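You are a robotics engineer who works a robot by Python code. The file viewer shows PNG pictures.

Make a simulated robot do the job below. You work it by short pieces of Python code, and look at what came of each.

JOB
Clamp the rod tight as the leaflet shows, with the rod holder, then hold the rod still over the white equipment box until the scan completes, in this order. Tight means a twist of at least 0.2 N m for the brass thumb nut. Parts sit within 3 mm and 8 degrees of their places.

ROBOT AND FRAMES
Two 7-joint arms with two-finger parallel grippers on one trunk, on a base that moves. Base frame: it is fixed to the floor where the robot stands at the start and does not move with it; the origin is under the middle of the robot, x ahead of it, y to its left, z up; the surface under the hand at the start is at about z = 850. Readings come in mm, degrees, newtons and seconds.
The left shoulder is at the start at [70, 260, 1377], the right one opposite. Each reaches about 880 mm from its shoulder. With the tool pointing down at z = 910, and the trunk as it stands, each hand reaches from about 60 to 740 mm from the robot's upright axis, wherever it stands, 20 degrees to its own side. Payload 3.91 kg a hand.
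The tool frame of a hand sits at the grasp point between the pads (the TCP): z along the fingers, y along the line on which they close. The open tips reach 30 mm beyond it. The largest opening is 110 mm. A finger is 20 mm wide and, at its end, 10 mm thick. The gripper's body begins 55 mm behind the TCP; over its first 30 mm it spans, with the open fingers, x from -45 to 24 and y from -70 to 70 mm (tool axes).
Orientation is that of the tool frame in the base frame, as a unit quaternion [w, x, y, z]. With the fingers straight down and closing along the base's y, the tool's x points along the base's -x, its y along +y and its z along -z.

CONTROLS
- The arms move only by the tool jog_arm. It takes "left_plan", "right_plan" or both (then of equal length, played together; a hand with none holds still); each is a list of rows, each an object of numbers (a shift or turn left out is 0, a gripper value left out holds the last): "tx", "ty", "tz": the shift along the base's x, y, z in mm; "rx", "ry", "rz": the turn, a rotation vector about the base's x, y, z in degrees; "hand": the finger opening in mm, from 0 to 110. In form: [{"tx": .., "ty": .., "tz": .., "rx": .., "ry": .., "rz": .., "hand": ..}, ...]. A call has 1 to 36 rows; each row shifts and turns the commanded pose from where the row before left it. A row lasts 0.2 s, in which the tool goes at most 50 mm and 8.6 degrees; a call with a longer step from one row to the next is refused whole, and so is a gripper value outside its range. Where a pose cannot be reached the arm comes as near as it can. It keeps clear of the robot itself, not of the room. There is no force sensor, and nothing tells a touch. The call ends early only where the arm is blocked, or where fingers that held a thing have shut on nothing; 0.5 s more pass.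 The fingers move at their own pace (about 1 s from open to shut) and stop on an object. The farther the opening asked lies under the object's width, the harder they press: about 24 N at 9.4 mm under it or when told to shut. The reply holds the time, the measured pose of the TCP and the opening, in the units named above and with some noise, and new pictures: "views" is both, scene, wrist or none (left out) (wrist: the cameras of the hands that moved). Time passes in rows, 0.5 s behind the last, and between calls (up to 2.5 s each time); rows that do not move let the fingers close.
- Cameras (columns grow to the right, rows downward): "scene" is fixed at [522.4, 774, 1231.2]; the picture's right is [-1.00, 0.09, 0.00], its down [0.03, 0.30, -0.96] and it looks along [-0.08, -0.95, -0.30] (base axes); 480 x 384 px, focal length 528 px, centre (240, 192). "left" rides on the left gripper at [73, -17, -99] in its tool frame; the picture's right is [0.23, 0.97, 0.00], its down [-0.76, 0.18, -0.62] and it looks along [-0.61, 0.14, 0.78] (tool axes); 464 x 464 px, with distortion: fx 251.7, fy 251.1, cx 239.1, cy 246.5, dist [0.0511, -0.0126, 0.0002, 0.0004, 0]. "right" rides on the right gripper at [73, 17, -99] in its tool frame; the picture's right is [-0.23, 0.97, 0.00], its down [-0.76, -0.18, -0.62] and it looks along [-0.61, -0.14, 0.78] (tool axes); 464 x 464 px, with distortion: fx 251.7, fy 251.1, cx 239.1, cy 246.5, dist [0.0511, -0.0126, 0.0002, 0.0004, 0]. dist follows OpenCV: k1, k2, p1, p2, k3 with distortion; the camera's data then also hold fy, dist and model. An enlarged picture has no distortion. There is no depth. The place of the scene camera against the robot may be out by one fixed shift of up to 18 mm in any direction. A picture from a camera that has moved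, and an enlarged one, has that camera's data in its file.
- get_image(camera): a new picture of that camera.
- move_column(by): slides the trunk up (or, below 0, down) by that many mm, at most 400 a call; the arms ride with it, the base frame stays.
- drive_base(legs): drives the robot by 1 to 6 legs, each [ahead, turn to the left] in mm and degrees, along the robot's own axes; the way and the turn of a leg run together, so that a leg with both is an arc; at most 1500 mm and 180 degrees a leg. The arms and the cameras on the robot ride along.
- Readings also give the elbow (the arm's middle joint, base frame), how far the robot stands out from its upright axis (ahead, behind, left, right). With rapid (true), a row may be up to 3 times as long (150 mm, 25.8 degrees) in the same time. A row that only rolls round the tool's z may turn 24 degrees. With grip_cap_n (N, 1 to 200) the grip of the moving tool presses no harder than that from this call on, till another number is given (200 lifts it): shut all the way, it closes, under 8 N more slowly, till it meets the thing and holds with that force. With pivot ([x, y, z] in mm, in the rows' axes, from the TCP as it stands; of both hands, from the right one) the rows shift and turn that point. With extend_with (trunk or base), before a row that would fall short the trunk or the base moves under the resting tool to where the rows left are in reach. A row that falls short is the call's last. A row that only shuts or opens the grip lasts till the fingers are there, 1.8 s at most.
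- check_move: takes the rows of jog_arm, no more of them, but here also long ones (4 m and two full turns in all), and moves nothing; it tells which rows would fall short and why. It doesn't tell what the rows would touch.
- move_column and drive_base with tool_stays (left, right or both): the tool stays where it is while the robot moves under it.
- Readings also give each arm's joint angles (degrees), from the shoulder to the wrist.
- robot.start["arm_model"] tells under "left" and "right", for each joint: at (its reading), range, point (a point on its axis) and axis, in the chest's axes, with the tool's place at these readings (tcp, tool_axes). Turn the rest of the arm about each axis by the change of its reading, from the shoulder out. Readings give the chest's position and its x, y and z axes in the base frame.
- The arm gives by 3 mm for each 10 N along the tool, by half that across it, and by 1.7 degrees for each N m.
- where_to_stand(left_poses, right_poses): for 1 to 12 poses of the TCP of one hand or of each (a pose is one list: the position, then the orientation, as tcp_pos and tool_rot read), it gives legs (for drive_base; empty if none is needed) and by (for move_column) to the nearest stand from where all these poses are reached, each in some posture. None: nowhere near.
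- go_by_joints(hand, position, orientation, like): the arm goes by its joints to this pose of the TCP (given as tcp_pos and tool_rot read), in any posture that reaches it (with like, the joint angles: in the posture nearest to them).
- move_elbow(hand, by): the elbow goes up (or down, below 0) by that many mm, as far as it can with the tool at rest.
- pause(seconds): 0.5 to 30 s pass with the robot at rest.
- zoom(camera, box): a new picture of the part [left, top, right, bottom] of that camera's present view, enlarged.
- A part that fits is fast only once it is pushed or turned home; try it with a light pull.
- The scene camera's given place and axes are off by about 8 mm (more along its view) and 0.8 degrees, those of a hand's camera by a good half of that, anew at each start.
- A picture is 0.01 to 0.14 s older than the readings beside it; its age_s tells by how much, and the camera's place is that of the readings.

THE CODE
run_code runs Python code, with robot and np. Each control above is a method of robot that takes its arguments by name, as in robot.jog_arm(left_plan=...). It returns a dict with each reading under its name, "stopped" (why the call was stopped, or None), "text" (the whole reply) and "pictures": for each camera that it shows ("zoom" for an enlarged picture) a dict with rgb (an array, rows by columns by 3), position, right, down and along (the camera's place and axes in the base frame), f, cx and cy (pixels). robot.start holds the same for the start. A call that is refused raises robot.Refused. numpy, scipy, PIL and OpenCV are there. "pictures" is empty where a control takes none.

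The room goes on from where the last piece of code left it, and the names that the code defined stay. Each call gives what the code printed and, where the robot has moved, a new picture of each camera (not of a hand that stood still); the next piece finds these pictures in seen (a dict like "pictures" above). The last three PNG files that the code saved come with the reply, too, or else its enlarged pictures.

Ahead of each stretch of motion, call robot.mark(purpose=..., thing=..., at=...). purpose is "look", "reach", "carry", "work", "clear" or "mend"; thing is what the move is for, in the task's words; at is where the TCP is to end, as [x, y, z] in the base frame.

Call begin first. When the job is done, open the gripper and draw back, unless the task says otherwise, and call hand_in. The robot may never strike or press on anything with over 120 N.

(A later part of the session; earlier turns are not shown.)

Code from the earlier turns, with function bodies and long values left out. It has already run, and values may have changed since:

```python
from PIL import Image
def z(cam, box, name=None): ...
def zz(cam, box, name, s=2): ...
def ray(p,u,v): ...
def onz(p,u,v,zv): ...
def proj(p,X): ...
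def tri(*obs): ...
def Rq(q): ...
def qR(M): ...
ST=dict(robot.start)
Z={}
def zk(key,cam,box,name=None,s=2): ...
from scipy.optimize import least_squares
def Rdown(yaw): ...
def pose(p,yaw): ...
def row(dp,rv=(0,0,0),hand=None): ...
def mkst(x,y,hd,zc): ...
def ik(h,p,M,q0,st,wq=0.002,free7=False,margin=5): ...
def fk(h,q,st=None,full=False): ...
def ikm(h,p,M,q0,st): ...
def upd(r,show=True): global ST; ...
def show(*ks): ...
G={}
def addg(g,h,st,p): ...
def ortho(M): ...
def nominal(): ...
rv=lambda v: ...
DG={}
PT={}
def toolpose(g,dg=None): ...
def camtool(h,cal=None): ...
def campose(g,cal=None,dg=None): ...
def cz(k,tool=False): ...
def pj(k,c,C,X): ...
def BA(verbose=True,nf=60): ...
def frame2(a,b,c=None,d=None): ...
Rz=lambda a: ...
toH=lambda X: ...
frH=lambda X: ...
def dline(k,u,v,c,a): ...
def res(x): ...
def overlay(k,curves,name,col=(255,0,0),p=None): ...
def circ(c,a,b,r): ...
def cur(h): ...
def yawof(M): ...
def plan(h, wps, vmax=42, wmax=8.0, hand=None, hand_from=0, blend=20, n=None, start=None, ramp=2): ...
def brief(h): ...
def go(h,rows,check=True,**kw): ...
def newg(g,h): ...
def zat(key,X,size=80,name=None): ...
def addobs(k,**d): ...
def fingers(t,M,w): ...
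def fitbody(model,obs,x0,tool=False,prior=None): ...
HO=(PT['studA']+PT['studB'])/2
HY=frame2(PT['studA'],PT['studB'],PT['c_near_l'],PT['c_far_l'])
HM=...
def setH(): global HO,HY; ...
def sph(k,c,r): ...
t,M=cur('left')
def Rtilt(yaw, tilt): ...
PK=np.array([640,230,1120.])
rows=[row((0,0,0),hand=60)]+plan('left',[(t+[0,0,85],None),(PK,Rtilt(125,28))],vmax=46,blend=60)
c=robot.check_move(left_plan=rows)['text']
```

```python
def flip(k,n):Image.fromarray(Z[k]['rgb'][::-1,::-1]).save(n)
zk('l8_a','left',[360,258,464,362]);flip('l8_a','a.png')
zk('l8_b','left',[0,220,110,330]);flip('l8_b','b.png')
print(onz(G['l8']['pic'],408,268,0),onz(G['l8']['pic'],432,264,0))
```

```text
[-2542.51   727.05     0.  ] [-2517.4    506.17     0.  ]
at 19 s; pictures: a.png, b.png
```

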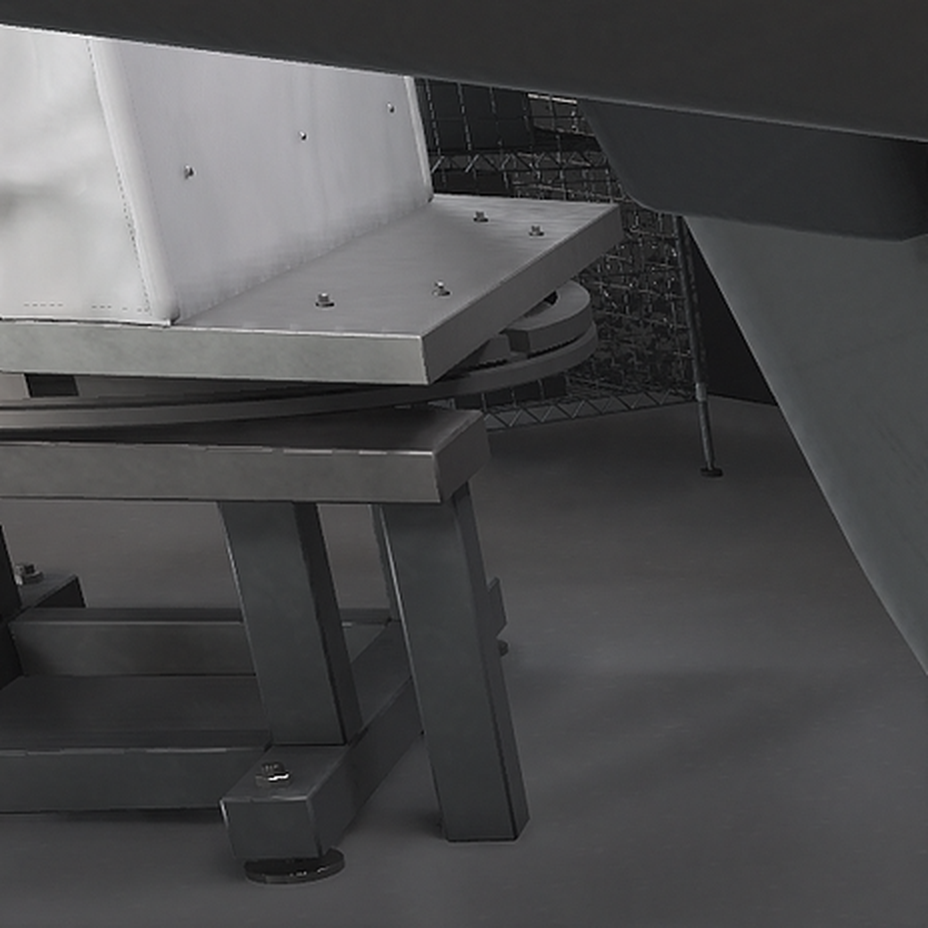

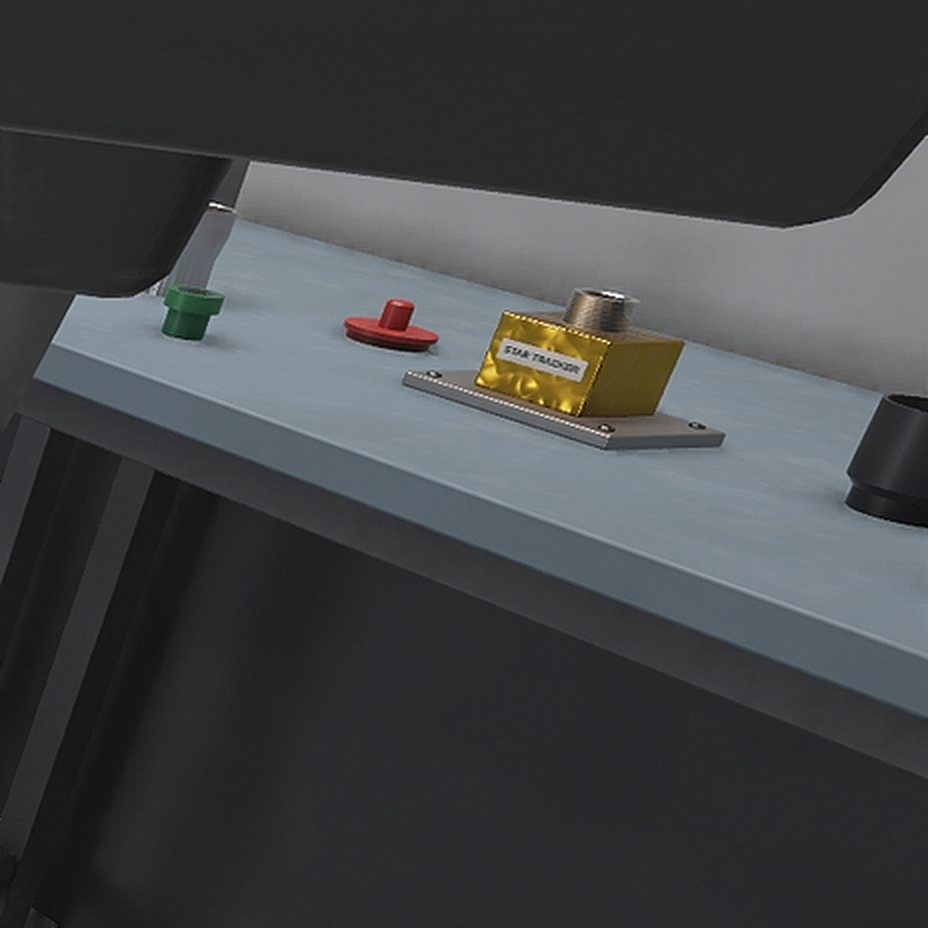

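```python
RB=(PT['redh1']+PT['redh2'])/2;RBY=frame2(PT['redc4'],PT['redc1'],PT['redc3'],PT['redc2']);print(RB,RBY)
zk('s_bin','scene',[170,110,250,174])
p=cz('r0_all');print('bin base',onz(p,113,434,850),onz(p,378,466,850))
for uv,uv2 in[((632,748),(648,195)),((812,610),(830,100))]:
    B=onz(cz('s_bin'),*uv,850);o,d=ray(cz('s_bin'),*uv2);print(B,o+d*(B[1]-o[1])/d[1])
q0=np.array(ST['right_joint angles'])
for tgt,y in[((RB[0]-15,RB[1],1040),RBY-90),((320,-660,1020),RBY-90)]:
    q1,e,m=ikm('right',np.array(tgt),Rdown(y),np.array([80,30,-105,90,-65,0,120.]),ST);print(q1,e,m)
    for s in np.linspace(0,1,11):
        p_,M_,P_=fk('right',q0+(q1-q0)*s,ST,True);print('  ',p_,M_[:,2],P_[3])
zk('r1_red2','right',[192,188,284,280]);print(np.abs(Z['r1_red2']['rgb'].astype(int)-Z['r1_red']['rgb']).mean())
```

```text
[ 362.37 -676.93  859.17] 81.40719430590568
bin base [ 397.31 -724.92  850.  ] [ 449.91 -589.66  850.  ]
[ 446.08 -594.05  850.  ] [ 442.12 -594.05  974.16]
[ 396.26 -720.27  850.  ] [ 392.54 -720.27  974.03]
[ 103.45   67.32 -125.62   94.84  -66.5     3.23  105.59] 8.0756982204174e-05 17.50431533817232
   [ 282.   -625.52  999.87] [ 0. -0. -1.] [ 120.71 -660.05 1433.28]
   [ 244.11 -674.35 1022.18] [ 0.   -0.06 -1.  ] [  72.33 -658.75 1448.62]
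   [ 208.41 -698.34 1027.51] [ 0.01 -0.06 -1.  ] [  28.61 -655.35 1444.45]
   [ 184.96 -701.67 1016.96] [ 0.02 -0.03 -1.  ] [  -3.66 -652.01 1424.7 ]
   [ 179.71 -690.51  996.97] [ 0.05  0.03 -1.  ] [ -19.83 -650.37 1395.75]
   [ 193.06 -671.76  976.06] [ 0.07  0.1  -0.99] [ -18.13 -651.2  1365.25]
   [ 220.68 -652.31  961.75] [ 0.08  0.15 -0.99] [   0.11 -654.38 1340.9 ]
   [ 255.94 -638.57  958.88] [ 0.07  0.18 -0.98] [  30.76 -658.91 1329.18]
   [ 292.27 -636.01  969.94] [ 0.05  0.17 -0.98] [  67.66 -663.15 1334.32]
   [ 324.29 -648.43  996.41] [ 0.03  0.11 -0.99] [ 103.56 -665.06 1357.78]
   [ 347.37 -676.93 1040.  ] [-0.  0. -1.] [ 131.23 -662.59 1398.08]
[  99.97   71.21 -123.84  100.77  -65.45   -1.27  107.34] 7.072960592724683e-05 18.55256662709374
   [ 282.   -625.52  999.87] [ 0. -0. -1.] [ 120.71 -660.05 1433.28]
   [ 245.   -671.61 1022.37] [ 0.   -0.06 -1.  ] [  74.69 -658.61 1449.74]
   [ 209.65 -694.86 1029.33] [ 0.   -0.07 -1.  ] [  32.15 -655.18 1448.13]
   [ 184.82 -698.83 1021.36] [ 0.02 -0.05 -1.  ] [  -0.76 -651.73 1431.68]
   [ 176.11 -688.89 1003.74] [ 0.03  0.   -1.  ] [ -19.63 -649.76 1405.76]
   [ 184.43 -671.16  983.88] [ 0.05  0.06 -1.  ] [ -22.48 -650.1  1377.02]
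   [ 206.45 -651.79  968.6 ] [ 0.06  0.11 -0.99] [  -9.97 -652.81 1352.3 ]
   [ 236.51 -636.6   962.58] [ 0.06  0.14 -0.99] [  14.78 -657.17 1337.6 ]
   [ 268.66 -630.7   968.29] [ 0.05  0.14 -0.99] [  46.73 -661.85 1337.19]
   [ 297.86 -637.92  987.02] [ 0.02  0.09 -1.  ] [  79.71 -665.16 1353.04]
   [ 320. -660. 1020.] [-0.  0. -1.] [ 107.27 -665.24 1384.62]
1.9178646297810147
at 19 s; pictures: 147_zoom.png, 148_zoom.png
```

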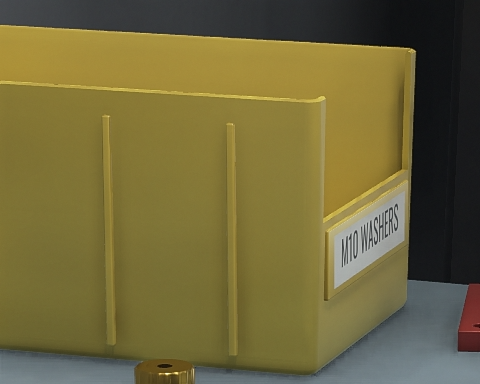

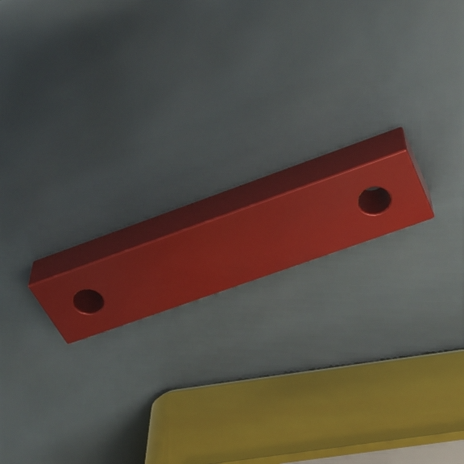

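```python
t3,M3=toolpose('l3')
def ontool(k,u,v,t,M,ax,val):
    o,d=ray(cz(k),u,v);o=M.T@(o-t);d=M.T@d;return o+d*(val-o[ax])/d[ax]
for k,u,v,xv in[('s_g3',292,118,-45),('s_g3',488,140,-45),('s_h3',180,415,-45),('s_g3',137,56,-20),('s_g3',768,150,-20),('s_h3',470,380,-24),('s_h3',485,552,-24)]:print(ontool(k,u,v,t3,M3,0,xv))
print(ontool('s_h3',431,120,t3,M3,0,0),ontool('s_h3',414,270,t3,M3,0,0))
B=onz(cz('s_bin'),632,748,850);o,d=ray(cz('s_bin'),650,440);print(o+d*(B[1]-o[1])/d[1])
```

```text
[-45.   -15.26 -59.63]
[-45.    18.26 -61.01]
[-45.    19.12 -99.7 ]
[-20.   -57.75 -54.18]
[-20.    53.6  -54.46]
[ -24.     53.11 -101.9 ]
[-24.    55.   -76.73]
[   0.     37.43 -130.92] [   0.     34.38 -108.17]
[ 441.85 -594.05  919.93]
at 19 s; pictures: none, as the robot has not moved
```

```python
tg=np.array([338,-672,1025.]);Mr_=Rdown(RBY-90)
q1,e,m=ikm('right',tg,Mr_,np.array([80,30,-105,90,-65,0,120.]),ST);print(q1)
robot.mark(purpose='reach',thing='red clamp bar',at=[float(RB[0]),float(RB[1]),881.5])
r=upd(robot.go_by_joints(hand='right',position=tg.tolist(),orientation=qR(Mr_),like=q1.tolist()),False);brief('right')
newg('r2','right');zat('r2_red',RB,130)
overlay('r2_red',[[PT[n]] for n in PT if n.startswith('red')],'a.png')
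```

```text
[ 100.48   68.54 -124.2    96.18  -65.33    1.25  105.77]
right t 24.9 pos [ 338.8 -672.4 1025.5] yaw -8.60 tilt [ 0.11 -0.01] w 109.9 q [97.0, 69.4, -119.0, 96.0, -67.2, 0.1, 104.9] chest [107.8, -17.9, 1376.5] stopped None
at 25 s; pictures: scene, right, a.png
```

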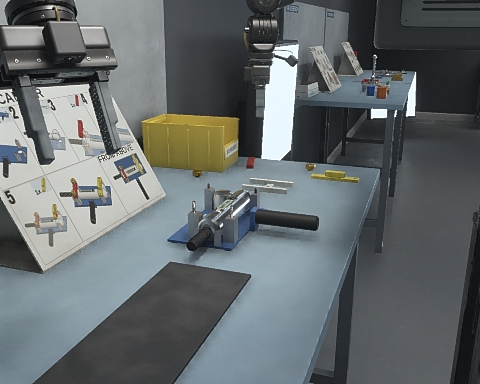

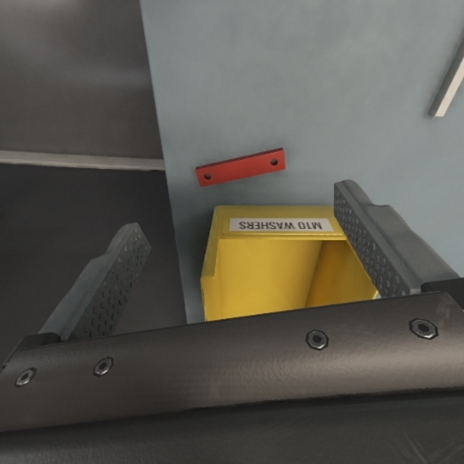

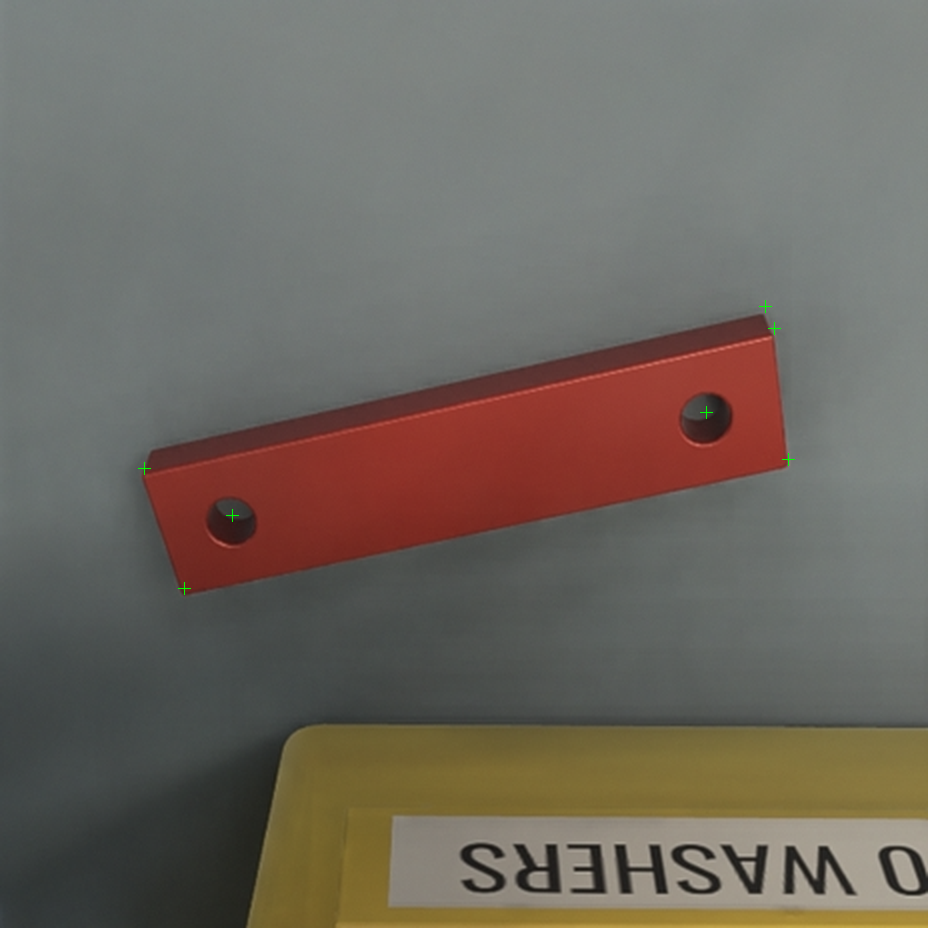

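```python
addobs('r2_red',redh1=(706,419),redh2=(232,522),redc1=(774,336),redc2=(788,467),redc3=(184,595),redc4=(144,477),redb1=(764,314))
nominal();BA(False)
RB=(PT['redh1']+PT['redh2'])/2;RBY=frame2(PT['redc4'],PT['redc1'],PT['redc3'],PT['redc2']);print(RB,RBY,PT['redb1'])
t,M=toolpose('r2')
T=np.array([RB[0],RB[1],RB[2]-10+32.5])
r=go('right',plan('right',[(T+[-2,0,45],Rdown(RBY-90)),(T,None)],vmax=24,blend=20,start=(t,M)))
newg('r3','right');zk('r3_red','right',[110,80,370,340])
overlay('r3_red',[[PT[n]] for n in PT if n.startswith('red')],'a.png');zat('s_r3',T+[0,0,25],100,'b.png')
```

```text
chi2 104.15751206436012 194 3
scene [-11.47  -5.34 -14.81  -0.04   0.34   0.45] sd [1.06 1.88 1.27 0.06 0.06 0.05]
left [ 0.22 -2.92 10.27 -0.43  0.09  0.09] sd [0.41 0.24 0.58 0.07 0.08 0.06]
right [ 2.49  2.88  5.03 -0.02  0.09 -0.4 ] sd [0.54 0.48 0.6  0.14 0.16 0.09]
fing [ 9.73  0.61 30.  ] sd [0.07 0.27 0.01]
l0 [-0.43 -0.55  0.59 -0.02  0.02  0.13]
l1 [ 0.59  0.37 -0.3  -0.02  0.05 -0.02]
l2 [ 0.21  0.43 -0.42  0.03 -0.07 -0.04]
l5 [ 0.04 -0.23  0.61  0.01  0.05 -0.04]
l6 [ 0.22 -0.12  0.04 -0.    0.01  0.01]
r0 [-0.15 -0.1   0.09 -0.02 -0.03  0.03]
r1 [ 0.03  0.03 -0.27  0.01 -0.   -0.02]
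r2 [-0.46  0.2  -0.29  0.01  0.03  0.01]
[ 362.52 -677.15  859.25] 81.41765401333747 [ 359.79 -629.35  849.72]
right t 27.1 pos [ 362.5 -675.6  880.8] yaw -8.49 tilt [-0.11  0.12] w 109.9 q [76.8, 56.8, -121.4, 76.3, -47.1, 2.2, 101.4] chest [107.2, -17.8, 1373.9] stopped None
at 27 s; pictures: scene, right, a.png, b.png
```

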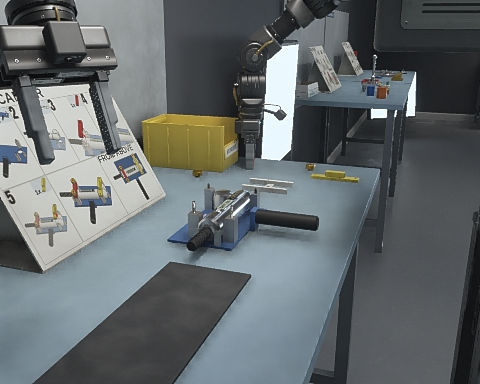

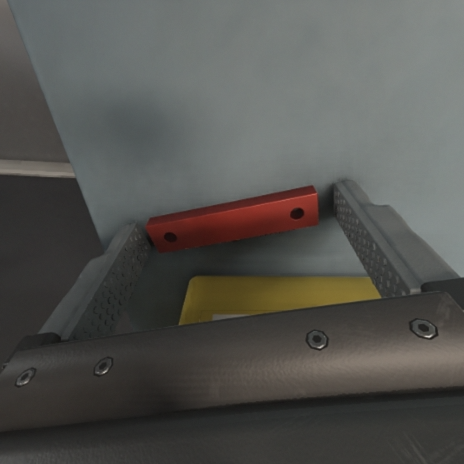

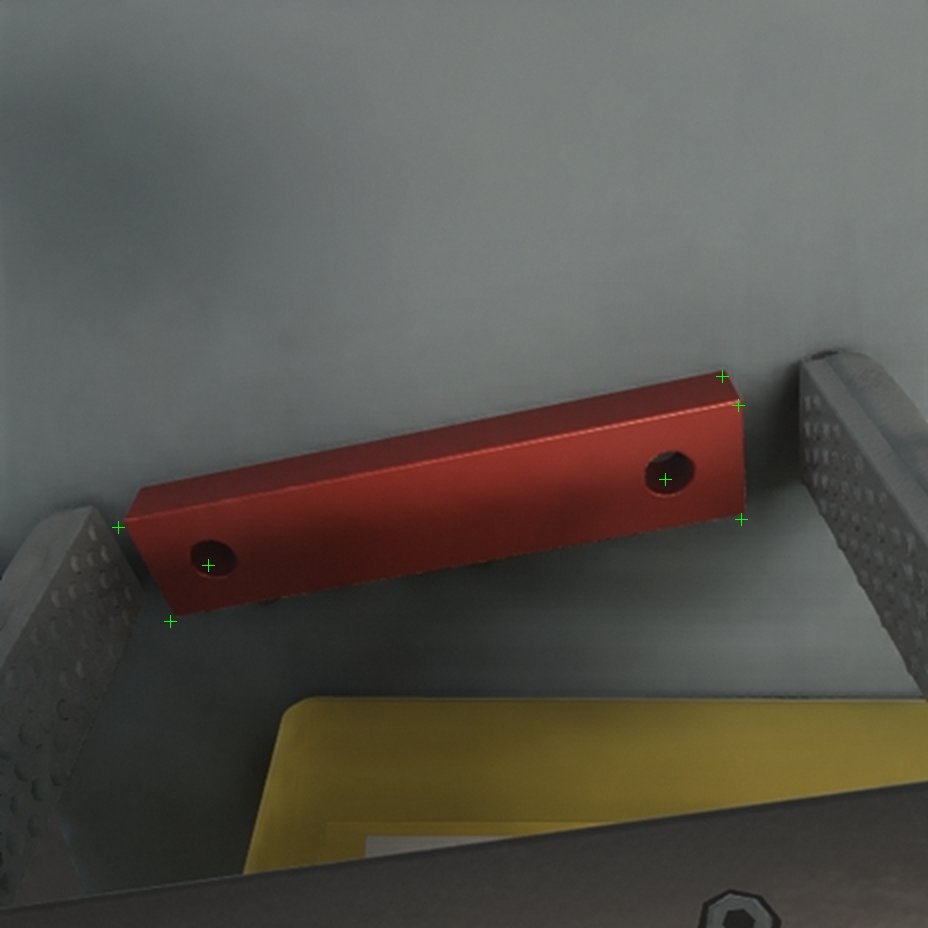

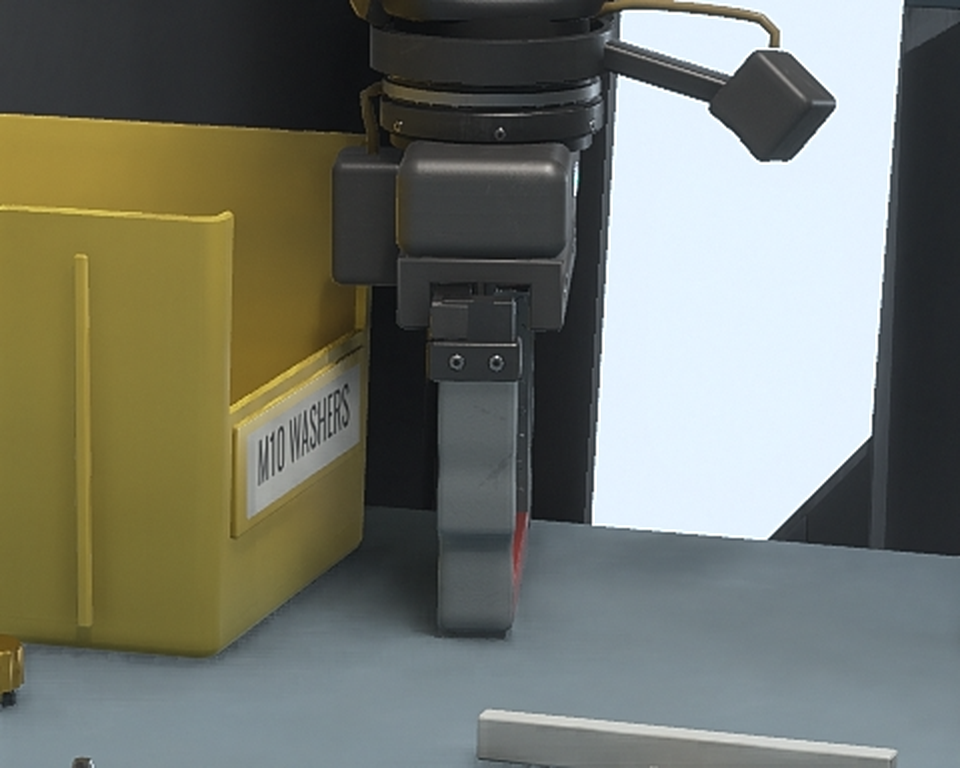

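```python
addobs('r3_red',redh1=(670,474),redh2=(213,559),redc1=(741,399),redc2=(746,513),redc3=(175,616),redc4=(125,520),redb1=(724,369))
nominal();BA(False)
t,M=toolpose('r3')
r=go('right',[row((0,0,0),hand=0)])
assert 88<ST['right_gripper_width']<97
T=frH([-1.2,0,971])
robot.mark(purpose='carry',thing='red clamp bar',at=frH([-1.2,0,933.5]).tolist())
rows=plan('right',[(t+[-3,0,40],None),(t+[-14,12,110],None),(T+[0,0,35],Rdown(HY+90)),(T,None)],vmax=44,blend=40,start=(t,M))
r=go('right',rows)
newg('r4','right');zk('r4_red','right',[110,80,370,340],'a.png');zat('s_r4',T-[0,0,45],100,'b.png')
```

```text
chi2 111.52627640060821 208 3
scene [-11.36  -5.47 -14.8   -0.02   0.34   0.44] sd [1.03 1.82 1.24 0.05 0.06 0.05]
left [ 0.08 -2.94 10.45 -0.44  0.1   0.08] sd [0.4  0.23 0.57 0.07 0.08 0.06]
right [ 2.26  2.66  5.07 -0.07  0.17 -0.44] sd [0.51 0.45 0.6  0.13 0.15 0.08]
fing [ 9.72  0.53 30.  ] sd [0.07 0.26 0.01]
l0 [-0.47 -0.53  0.57 -0.01  0.02  0.12]
l1 [ 0.53  0.43 -0.39 -0.01  0.06 -0.02]
l2 [ 0.17  0.43 -0.43  0.04 -0.07 -0.04]
l5 [ 0.03 -0.19  0.56  0.01  0.04 -0.04]
l6 [ 0.18 -0.06 -0.05  0.    0.01  0.01]
r0 [-0.2   0.05  0.06 -0.01 -0.04  0.01]
r1 [ 0.04  0.1  -0.42  0.01  0.   -0.02]
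r2 [-0.4   0.29 -0.56  0.02  0.02  0.01]
r3 [ 0.17 -0.5   0.71 -0.01  0.01 -0.01]
right t 28.3 pos [ 363.  -676.   881.1] yaw -8.49 tilt [-0.11  0.12] w 93.7 q [76.8, 56.7, -121.3, 76.2, -47.2, 2.3, 101.3] chest [107.2, -17.9, 1373.9] stopped None
right t 32.6 pos [ 485.9 -114.9  971.4] yaw 66.17 tilt [ 0.41 -0.  ] w 93.7 q [84.8, -8.9, -114.1, 96.9, -67.3, -8.1, 109.5] chest [108.2, -18.8, 1376.2] stopped None
at 33 s; pictures: scene, right, a.png, b.png
```

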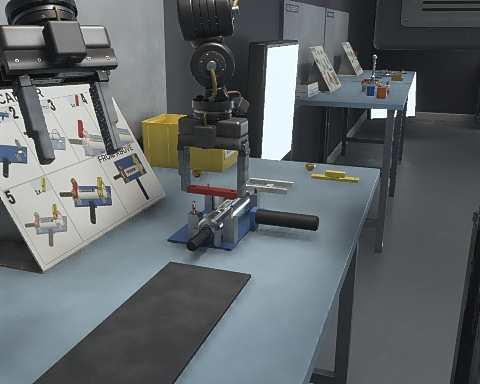

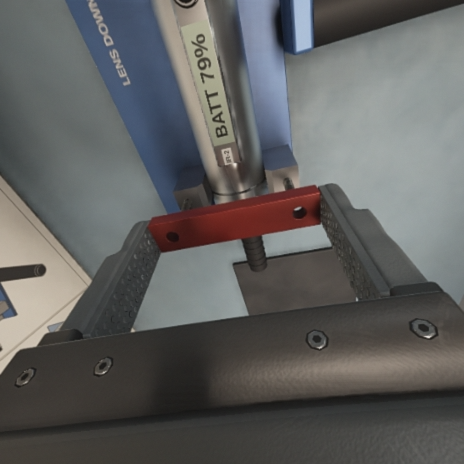

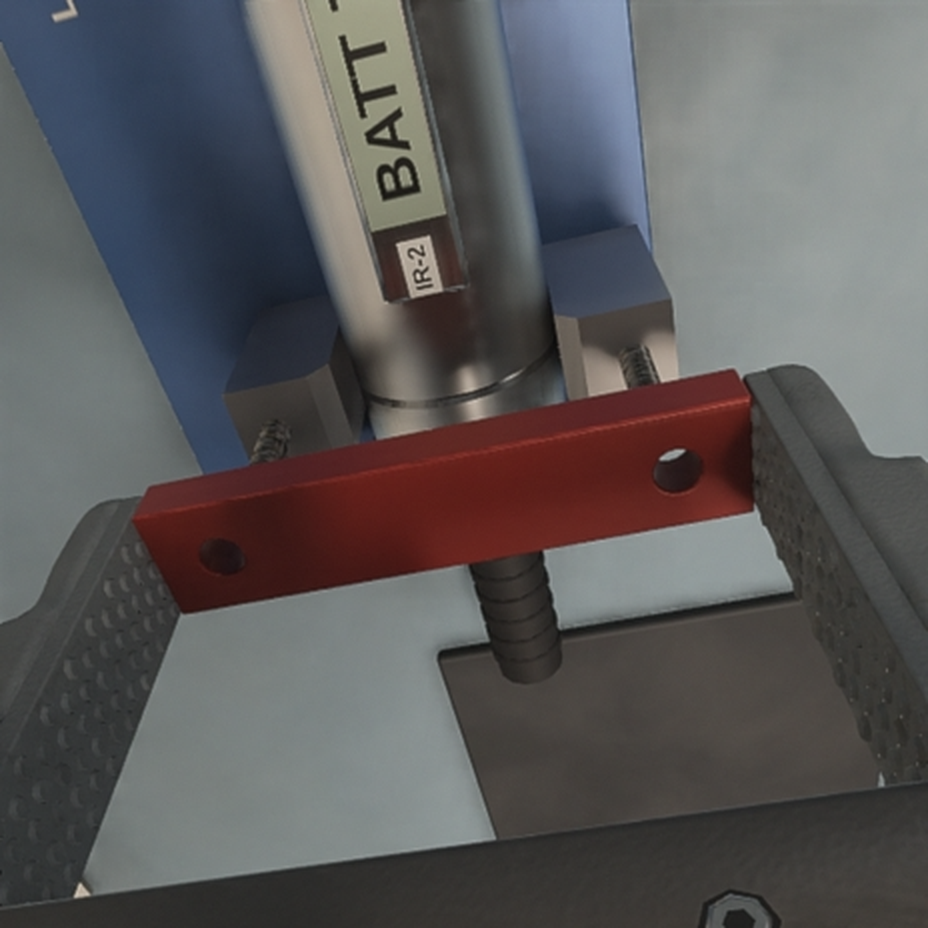

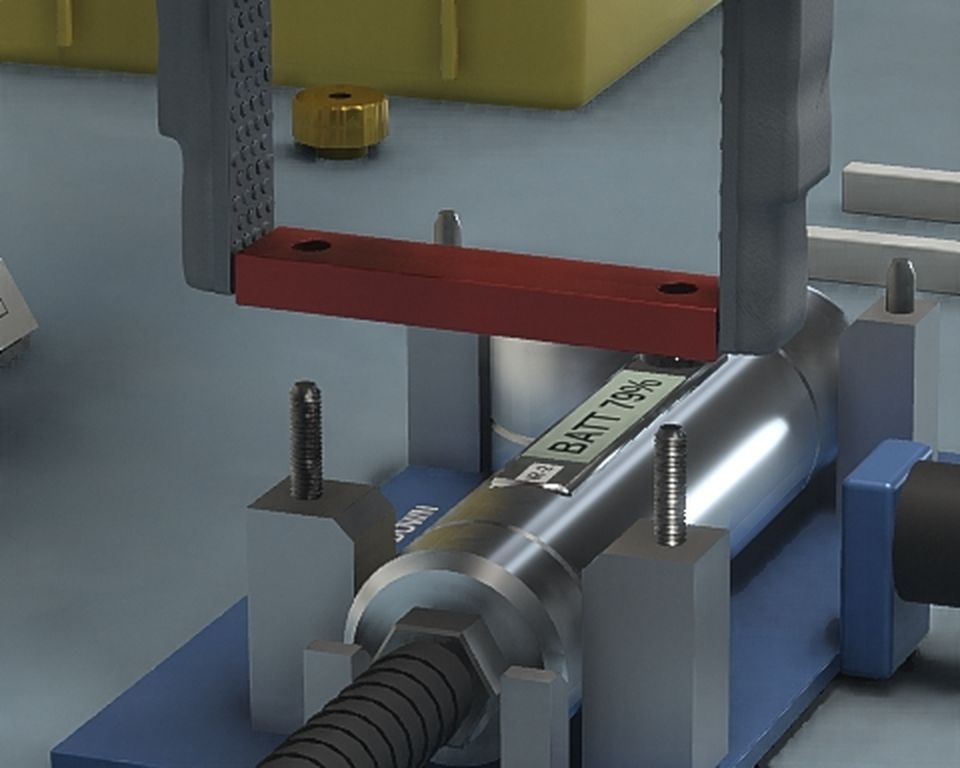

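```python
setH()
HM={n:toH(PT[n]) for n in HM}
for n in HM:print(n,HM[n])
zk('r4_a','right',[250,135,340,225],'a.png');zk('r4_b','right',[135,165,230,260],'b.png')
```

```text
[ 488.12 -112.31    0.  ] -23.63681916794567 857.3857114162627
studA [-36.     0.03 923.55]
studB [ 36.    -0.03 923.5 ]
pinA [ -32.8  -150.02  912.62]
pinB [  69.14 -149.99  912.62]
c_near_l [-46.51  31.89 857.31]
c_far_l [ 74.92  31.96 857.31]
hole [  36.26 -150.06  857.39]
postA_tl [-43.97   9.96 901.62]
postA_tr [-43.97  -9.87 901.58]
postB_fl [ 44.16  10.02 901.53]
postB_fr [ 44.05  -9.81 901.57]
ppA_nr [ -38.72 -158.89  901.76]
ppA_nl [ -38.85 -141.12  901.85]
ppB_fl [  74.97 -140.79  901.88]
ppB_fr [  74.85 -158.89  901.81]
at 33 s; pictures: a.png, b.png
```

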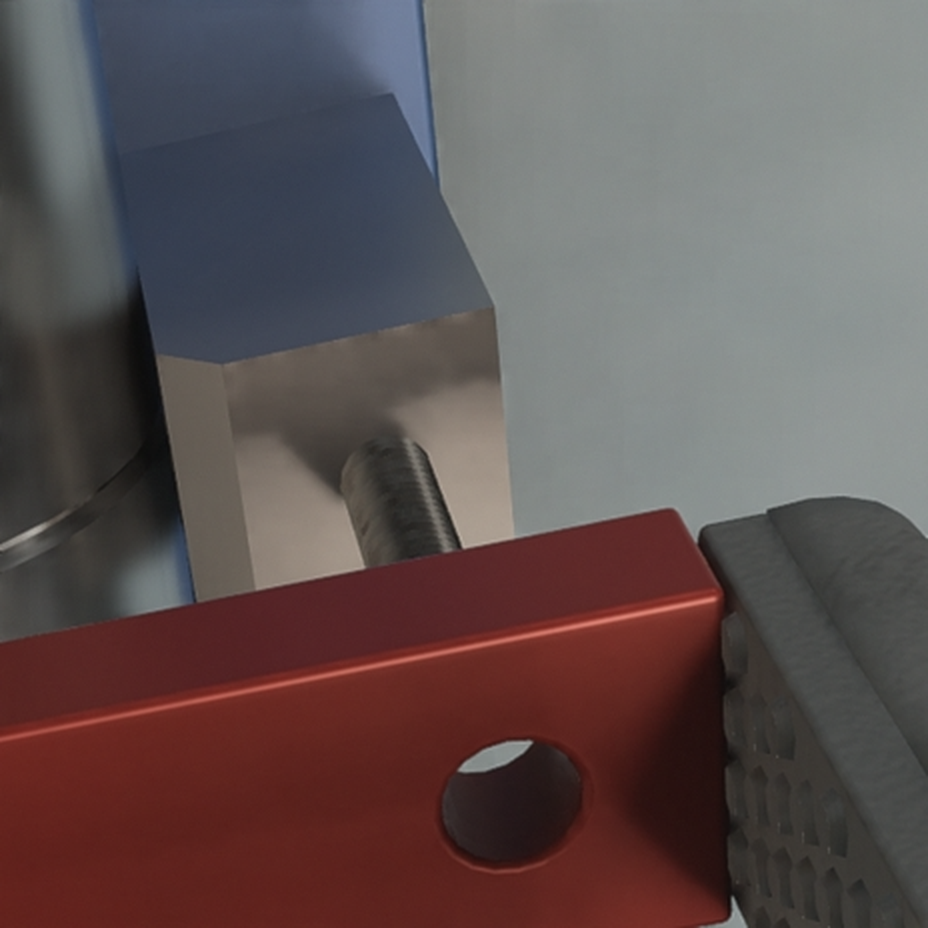

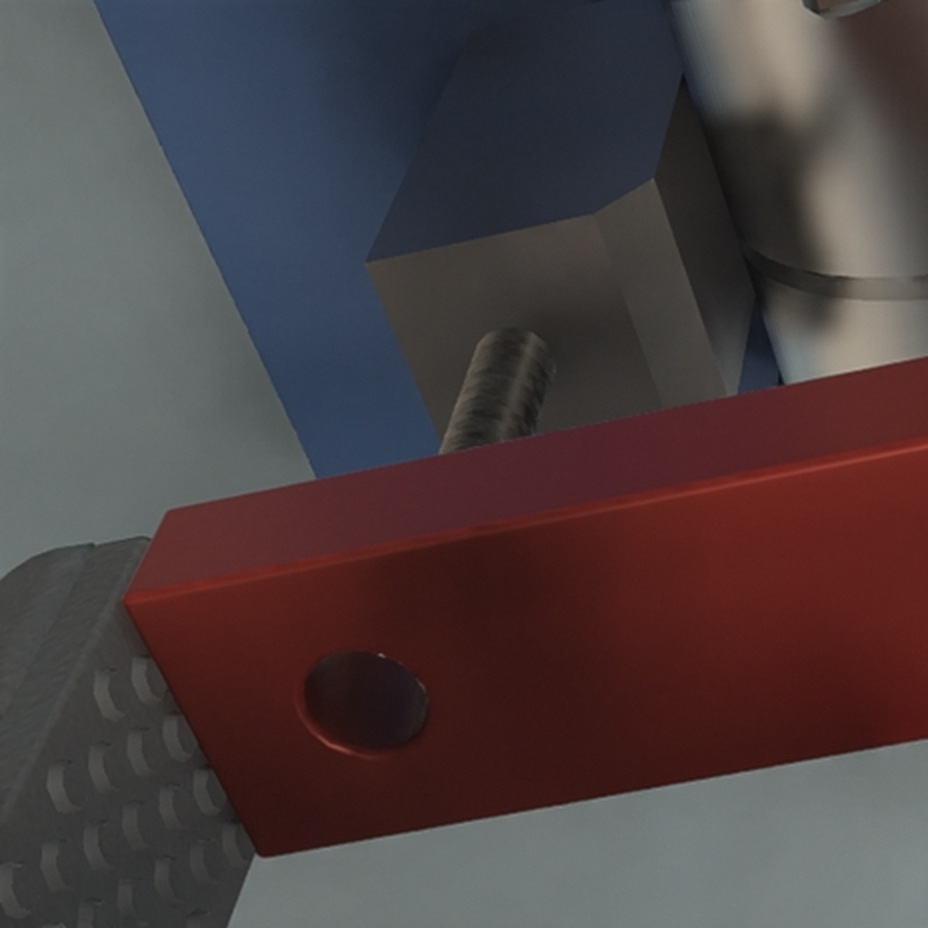

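```python
HM['postA_base']=np.array([-43.97,-9.87,857.4]);HM['postB_top']=np.array([26.5,-9.85,901.55]);HM['postA_top']=np.array([-26.5,-9.85,901.55])
def joint(g,hobs,model=None,pobs=(),x0=None,hprior=(3,3,1),pprior=(10,10,10,2,2,5),update=True):
    global HO,HY
    x0=np.zeros(6) if x0 is None else np.array(x0,float);cs=campose('s')
    def res(x,rep=False):
        cw=campose(g,None,x[:6]) if g else None;O=HO+[x[6],x[7],0];RH=Rz(HY+x[8]);o=[]
        Mp=RH@rv([x[12],x[13],0])@Rz(x[14]);cp=O+RH@x[9:12]
        for obs,f in((hobs,lambda n:O+RH@HM[n]),(pobs,lambda n:cp+Mp@np.array(model[n],float))):
            for k,d in obs:
                for n,uv in d.items():
                    e=pj(k,*(cs if k[0]=='s' else cw),f(n))-uv;o.append(e/(1.0 if k[0]=='s' else 2.))
                    if rep and np.abs(e).max()>2.5:print('  res',k,n,e)
        o+=[x[:6]/[.8,.8,.8,.12,.12,.12],x[6:9]/hprior,(x[9:]-x0)/pprior]
        return np.concatenate(o)
    s=least_squares(res,np.r_[np.zeros(9),x0]);x=s.x;res(x,True);sd=np.sqrt(np.diag(np.linalg.inv(s.jac.T@s.jac)))
    print('dg',x[:6],'holder shift',x[6:9],'sd',sd[6:9])
    if pobs:print('part in holder',x[9:],'sd',sd[9:])
    if update:
        HO=HO+[x[6],x[7],0];HY=HY+x[8]
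        if g:
            DG[g]=x[:6];t,M=toolpose(g);print('tool in holder',toH(t),'yaw %.2f'%(yawof(M)-HY),'tilt',np.degrees((Rz(HY).T@M)[:2,2]))
    return x[9:]
REDM=dict(hA=(-36,0,0),hB=(36,0,0),cA=(-47,-9.9,0),cA2=(-47,9.9,0),cB=(47,-9.9,0),cB2=(47,9.9,0),bA=(-47,-9.9,-9.8),bB=(47,-9.9,-9.8),bA2=(-47,9.9,-9.8),bB2=(47,9.9,-9.8))
xp=joint('r4',[('r4_a',dict(postA_tr=(495,307),postA_base=(392,94),postA_top=(222,364))),('r4_b',dict(postB_fr=(365,263),postB_top=(594,214))),('s_r4',dict(studA=(670,427),studB=(305,384),pinA=(901,260),pinB=(447,211),postB_fl=(247,509),postA_tl=(695,563),postA_tr=(729,531),c_far_l=(51,751)))],
 REDM,[('r4_a',dict(hA=(513,805),cA=(723,595),cA2=(731,919),bA=(677,507))),('r4_b',dict(hB=(364,703),cB=(123,602),cB2=(259,858),bB=(168,511))),('s_r4',dict(hA=(678,289),hB=(311,246),cB2=(236,253),bB2=(237,304),bA2=(716,361)))],x0=[0,0,948,0,0,0])
```

```text
res r4_a cA2 [1.47 3.67]
  res r4_b hB [ 3.6  -0.07]
  res r4_b cB [-2.79 -1.27]
dg [-0.58 -0.29  0.92  0.01 -0.08  0.02] holder shift [-1.17  0.35  0.05] sd [0.06 0.19 0.05]
part in holder [ -0.15  -3.34 949.19  -0.1   -0.42  -0.29] sd [0.08 0.11 0.1  0.4  0.1  0.1 ]
tool in holder [ -0.36  -3.59 972.19] yaw 89.79 tilt [0.34 0.2 ]
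at 33 s; pictures: none, as the robot has not moved
```

```python
def hrow(d,r=(0,0,0),hand=None):return row(Rz(HY)@np.array(d,float),Rz(HY)@np.array(r,float),hand)
r=go('right',[hrow((0.1,2.2,-5),(0,.2,.2)),hrow((0.05,1.15,-5),(0,.15,.1)),hrow((0,0,-3.5))])
newg('r5','right');zk('r5_a','right',[250,135,340,225],'a.png');zk('r5_b','right',[135,165,230,260],'b.png');zk('s_r5','scene',[170,175,260,247],'c.png')
```

```text
right t 33.5 pos [ 487.6 -110.   957.8] yaw 66.33 tilt [-0.25 -0.03] w 93.7 q [83.3, -9.8, -114.9, 94.0, -66.7, -8.1, 107.8] chest [108.1, -18.7, 1376.2] stopped None
at 34 s; pictures: scene, right, a.png, b.png, c.png
```

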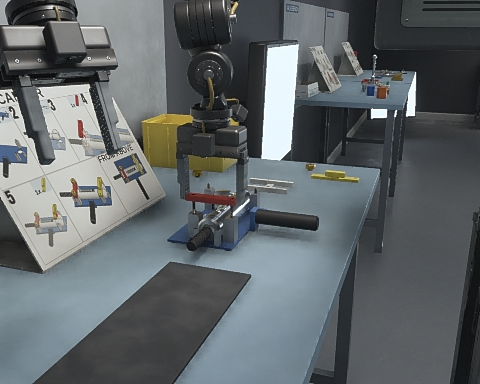

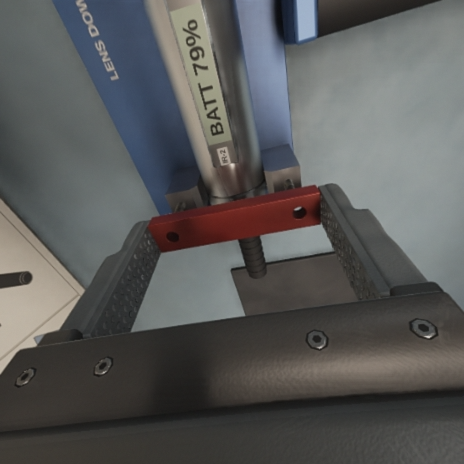

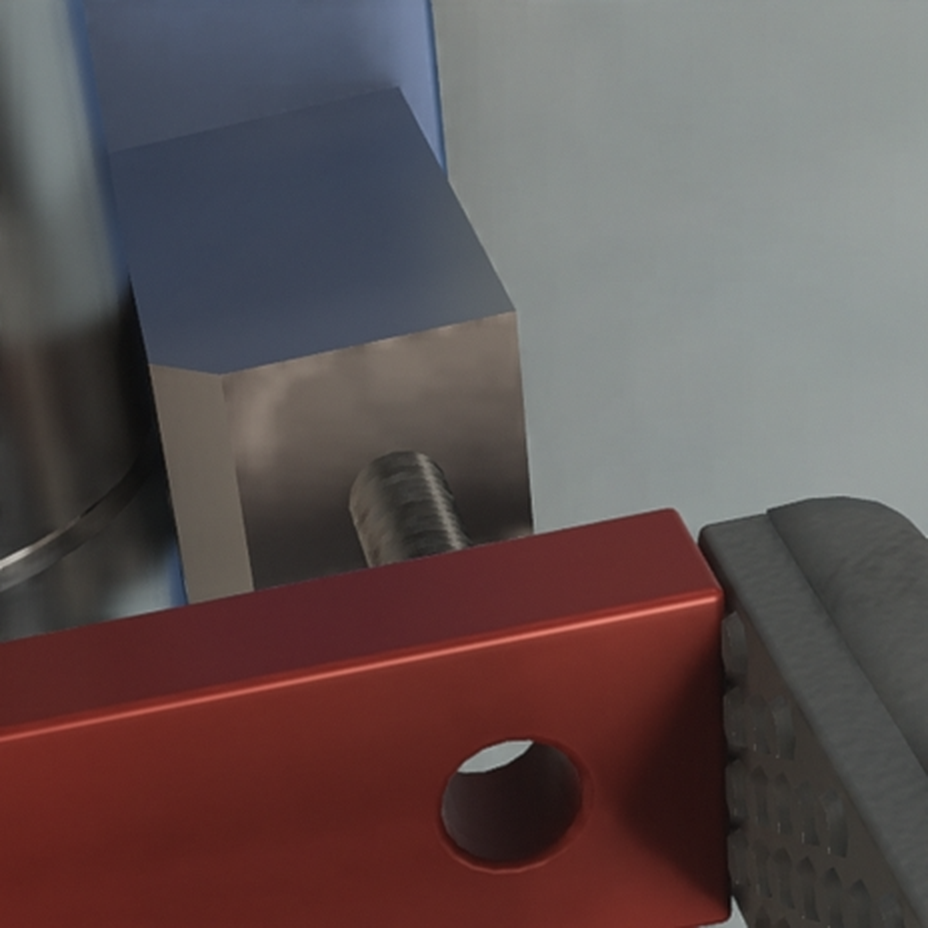

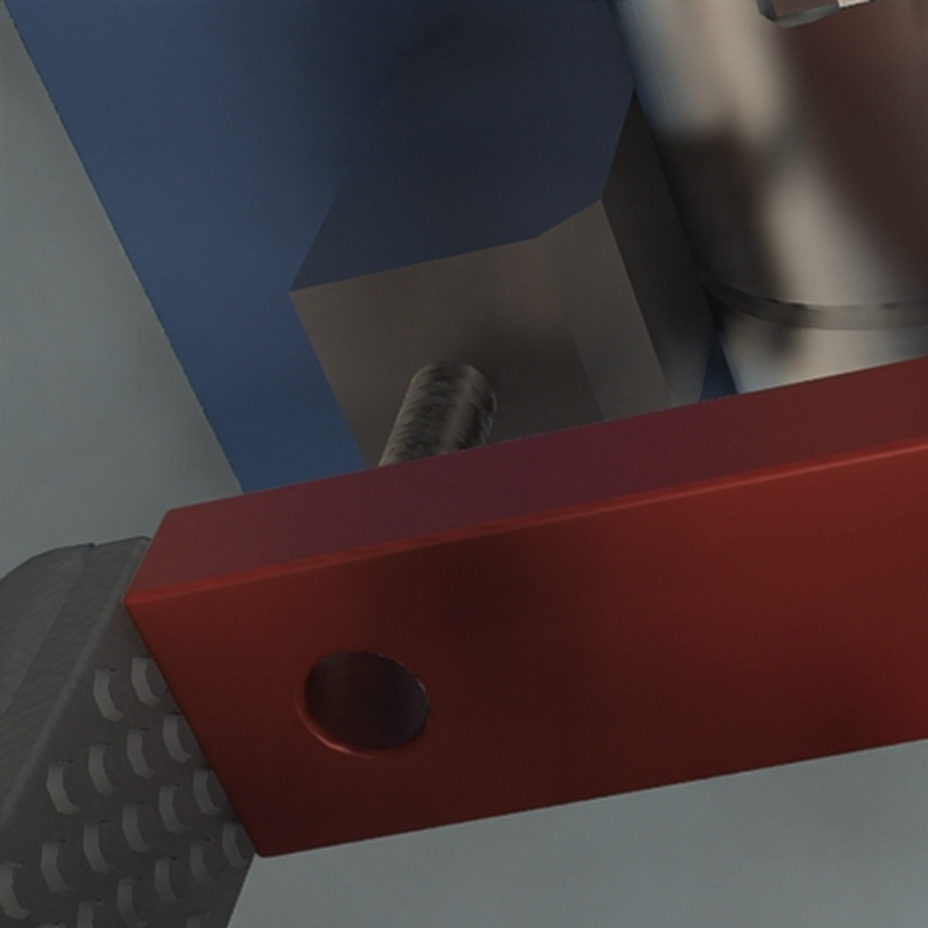

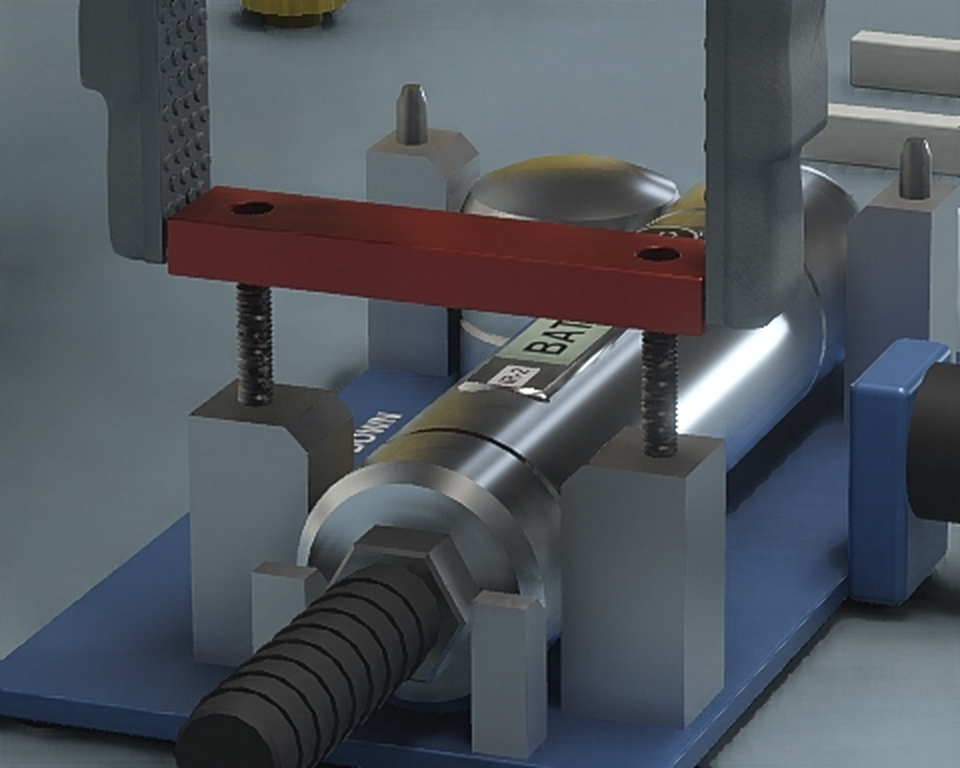

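```python
xp=joint('r5',[('r5_a',dict(postA_tr=(516,311),postA_base=(398,87),postA_top=(220,375))),('r5_b',dict(postB_fr=(289,291),postB_top=(535,238))),('s_r5',dict(pinA=(917,139),pinB=(412,86),postB_fl=(189,415),postA_tl=(686,477),postA_tr=(725,440)))],
 REDM,[('r5_a',dict(hA=(513,805),cA=(723,595),cA2=(731,919),bA=(677,507))),('r5_b',dict(hB=(364,703),cB=(123,602),cB2=(259,858),bB=(168,511))),('s_r5',dict(hA=(658,254),hB=(252,208),cB2=(168,217),bB2=(169,273),bA2=(703,335)))],x0=[0,0,935,0,0,0],hprior=(.3,.3,.1))
assert np.hypot(*xp[:2])<1.6
dz=911.4-xp[2]
rows=[hrow((-xp[0],-xp[1],-1),(0,0,-xp[5]))]+[hrow((0,0,(dz+1)*f)) for f in(.12,.18,.25,.25,.2)]
r=go('right',rows)
newg('r6','right');zk('r6_red','right',[110,80,370,340],'a.png');zk('s_r6','scene',[170,175,260,247],'c.png')
```

```text
res r5_a postA_tr [-2.64  0.53]
  res r5_a cA [ 1.39 -2.55]
  res r5_a cA2 [1.63 3.95]
  res r5_b hB [3.27 0.03]
  res r5_b cB [-3.11 -1.42]
dg [-1.03 -0.66  1.07  0.05 -0.04 -0.06] holder shift [-0.05 -0.03 -0.03] sd [0.07 0.18 0.05]
part in holder [ -0.42   1.56 936.37  -0.26   0.06  -0.24] sd [0.07 0.09 0.09 0.4  0.09 0.1 ]
tool in holder [ -0.43   1.44 959.34] yaw 89.85 tilt [-0.16 -0.09]
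Traceback (most recent call last):
  File "code50", line 4, in <module>
    assert np.hypot(*xp[:2])<1.6
           ^^^^^^^^^^^^^^^^^^^^^
AssertionError
at 34 s; pictures: none, as the robot has not moved
```

```python
dz=911.6-xp[2]
rows=[hrow((0.4,-1.5,-0.8),(0,0,0.2))]+[hrow((0,0,(dz+.8)*f)) for f in(.08,.14,.2,.22,.2,.16)]
r=go('right',rows)
newg('r6','right');zk('r6_red','right',[110,80,370,340],'a.png');zk('s_r6','scene',[170,175,260,247],'c.png')
```

```text
right t 35.2 pos [ 489.1 -112.9  932.6] yaw 66.59 tilt [-0.25 -0.03] w 93.7 q [80.5, -9.9, -116.8, 91.1, -65.0, -9.6, 104.7] chest [108.2, -18.8, 1376.3] stopped None
at 35 s; pictures: scene, right, a.png, c.png
```

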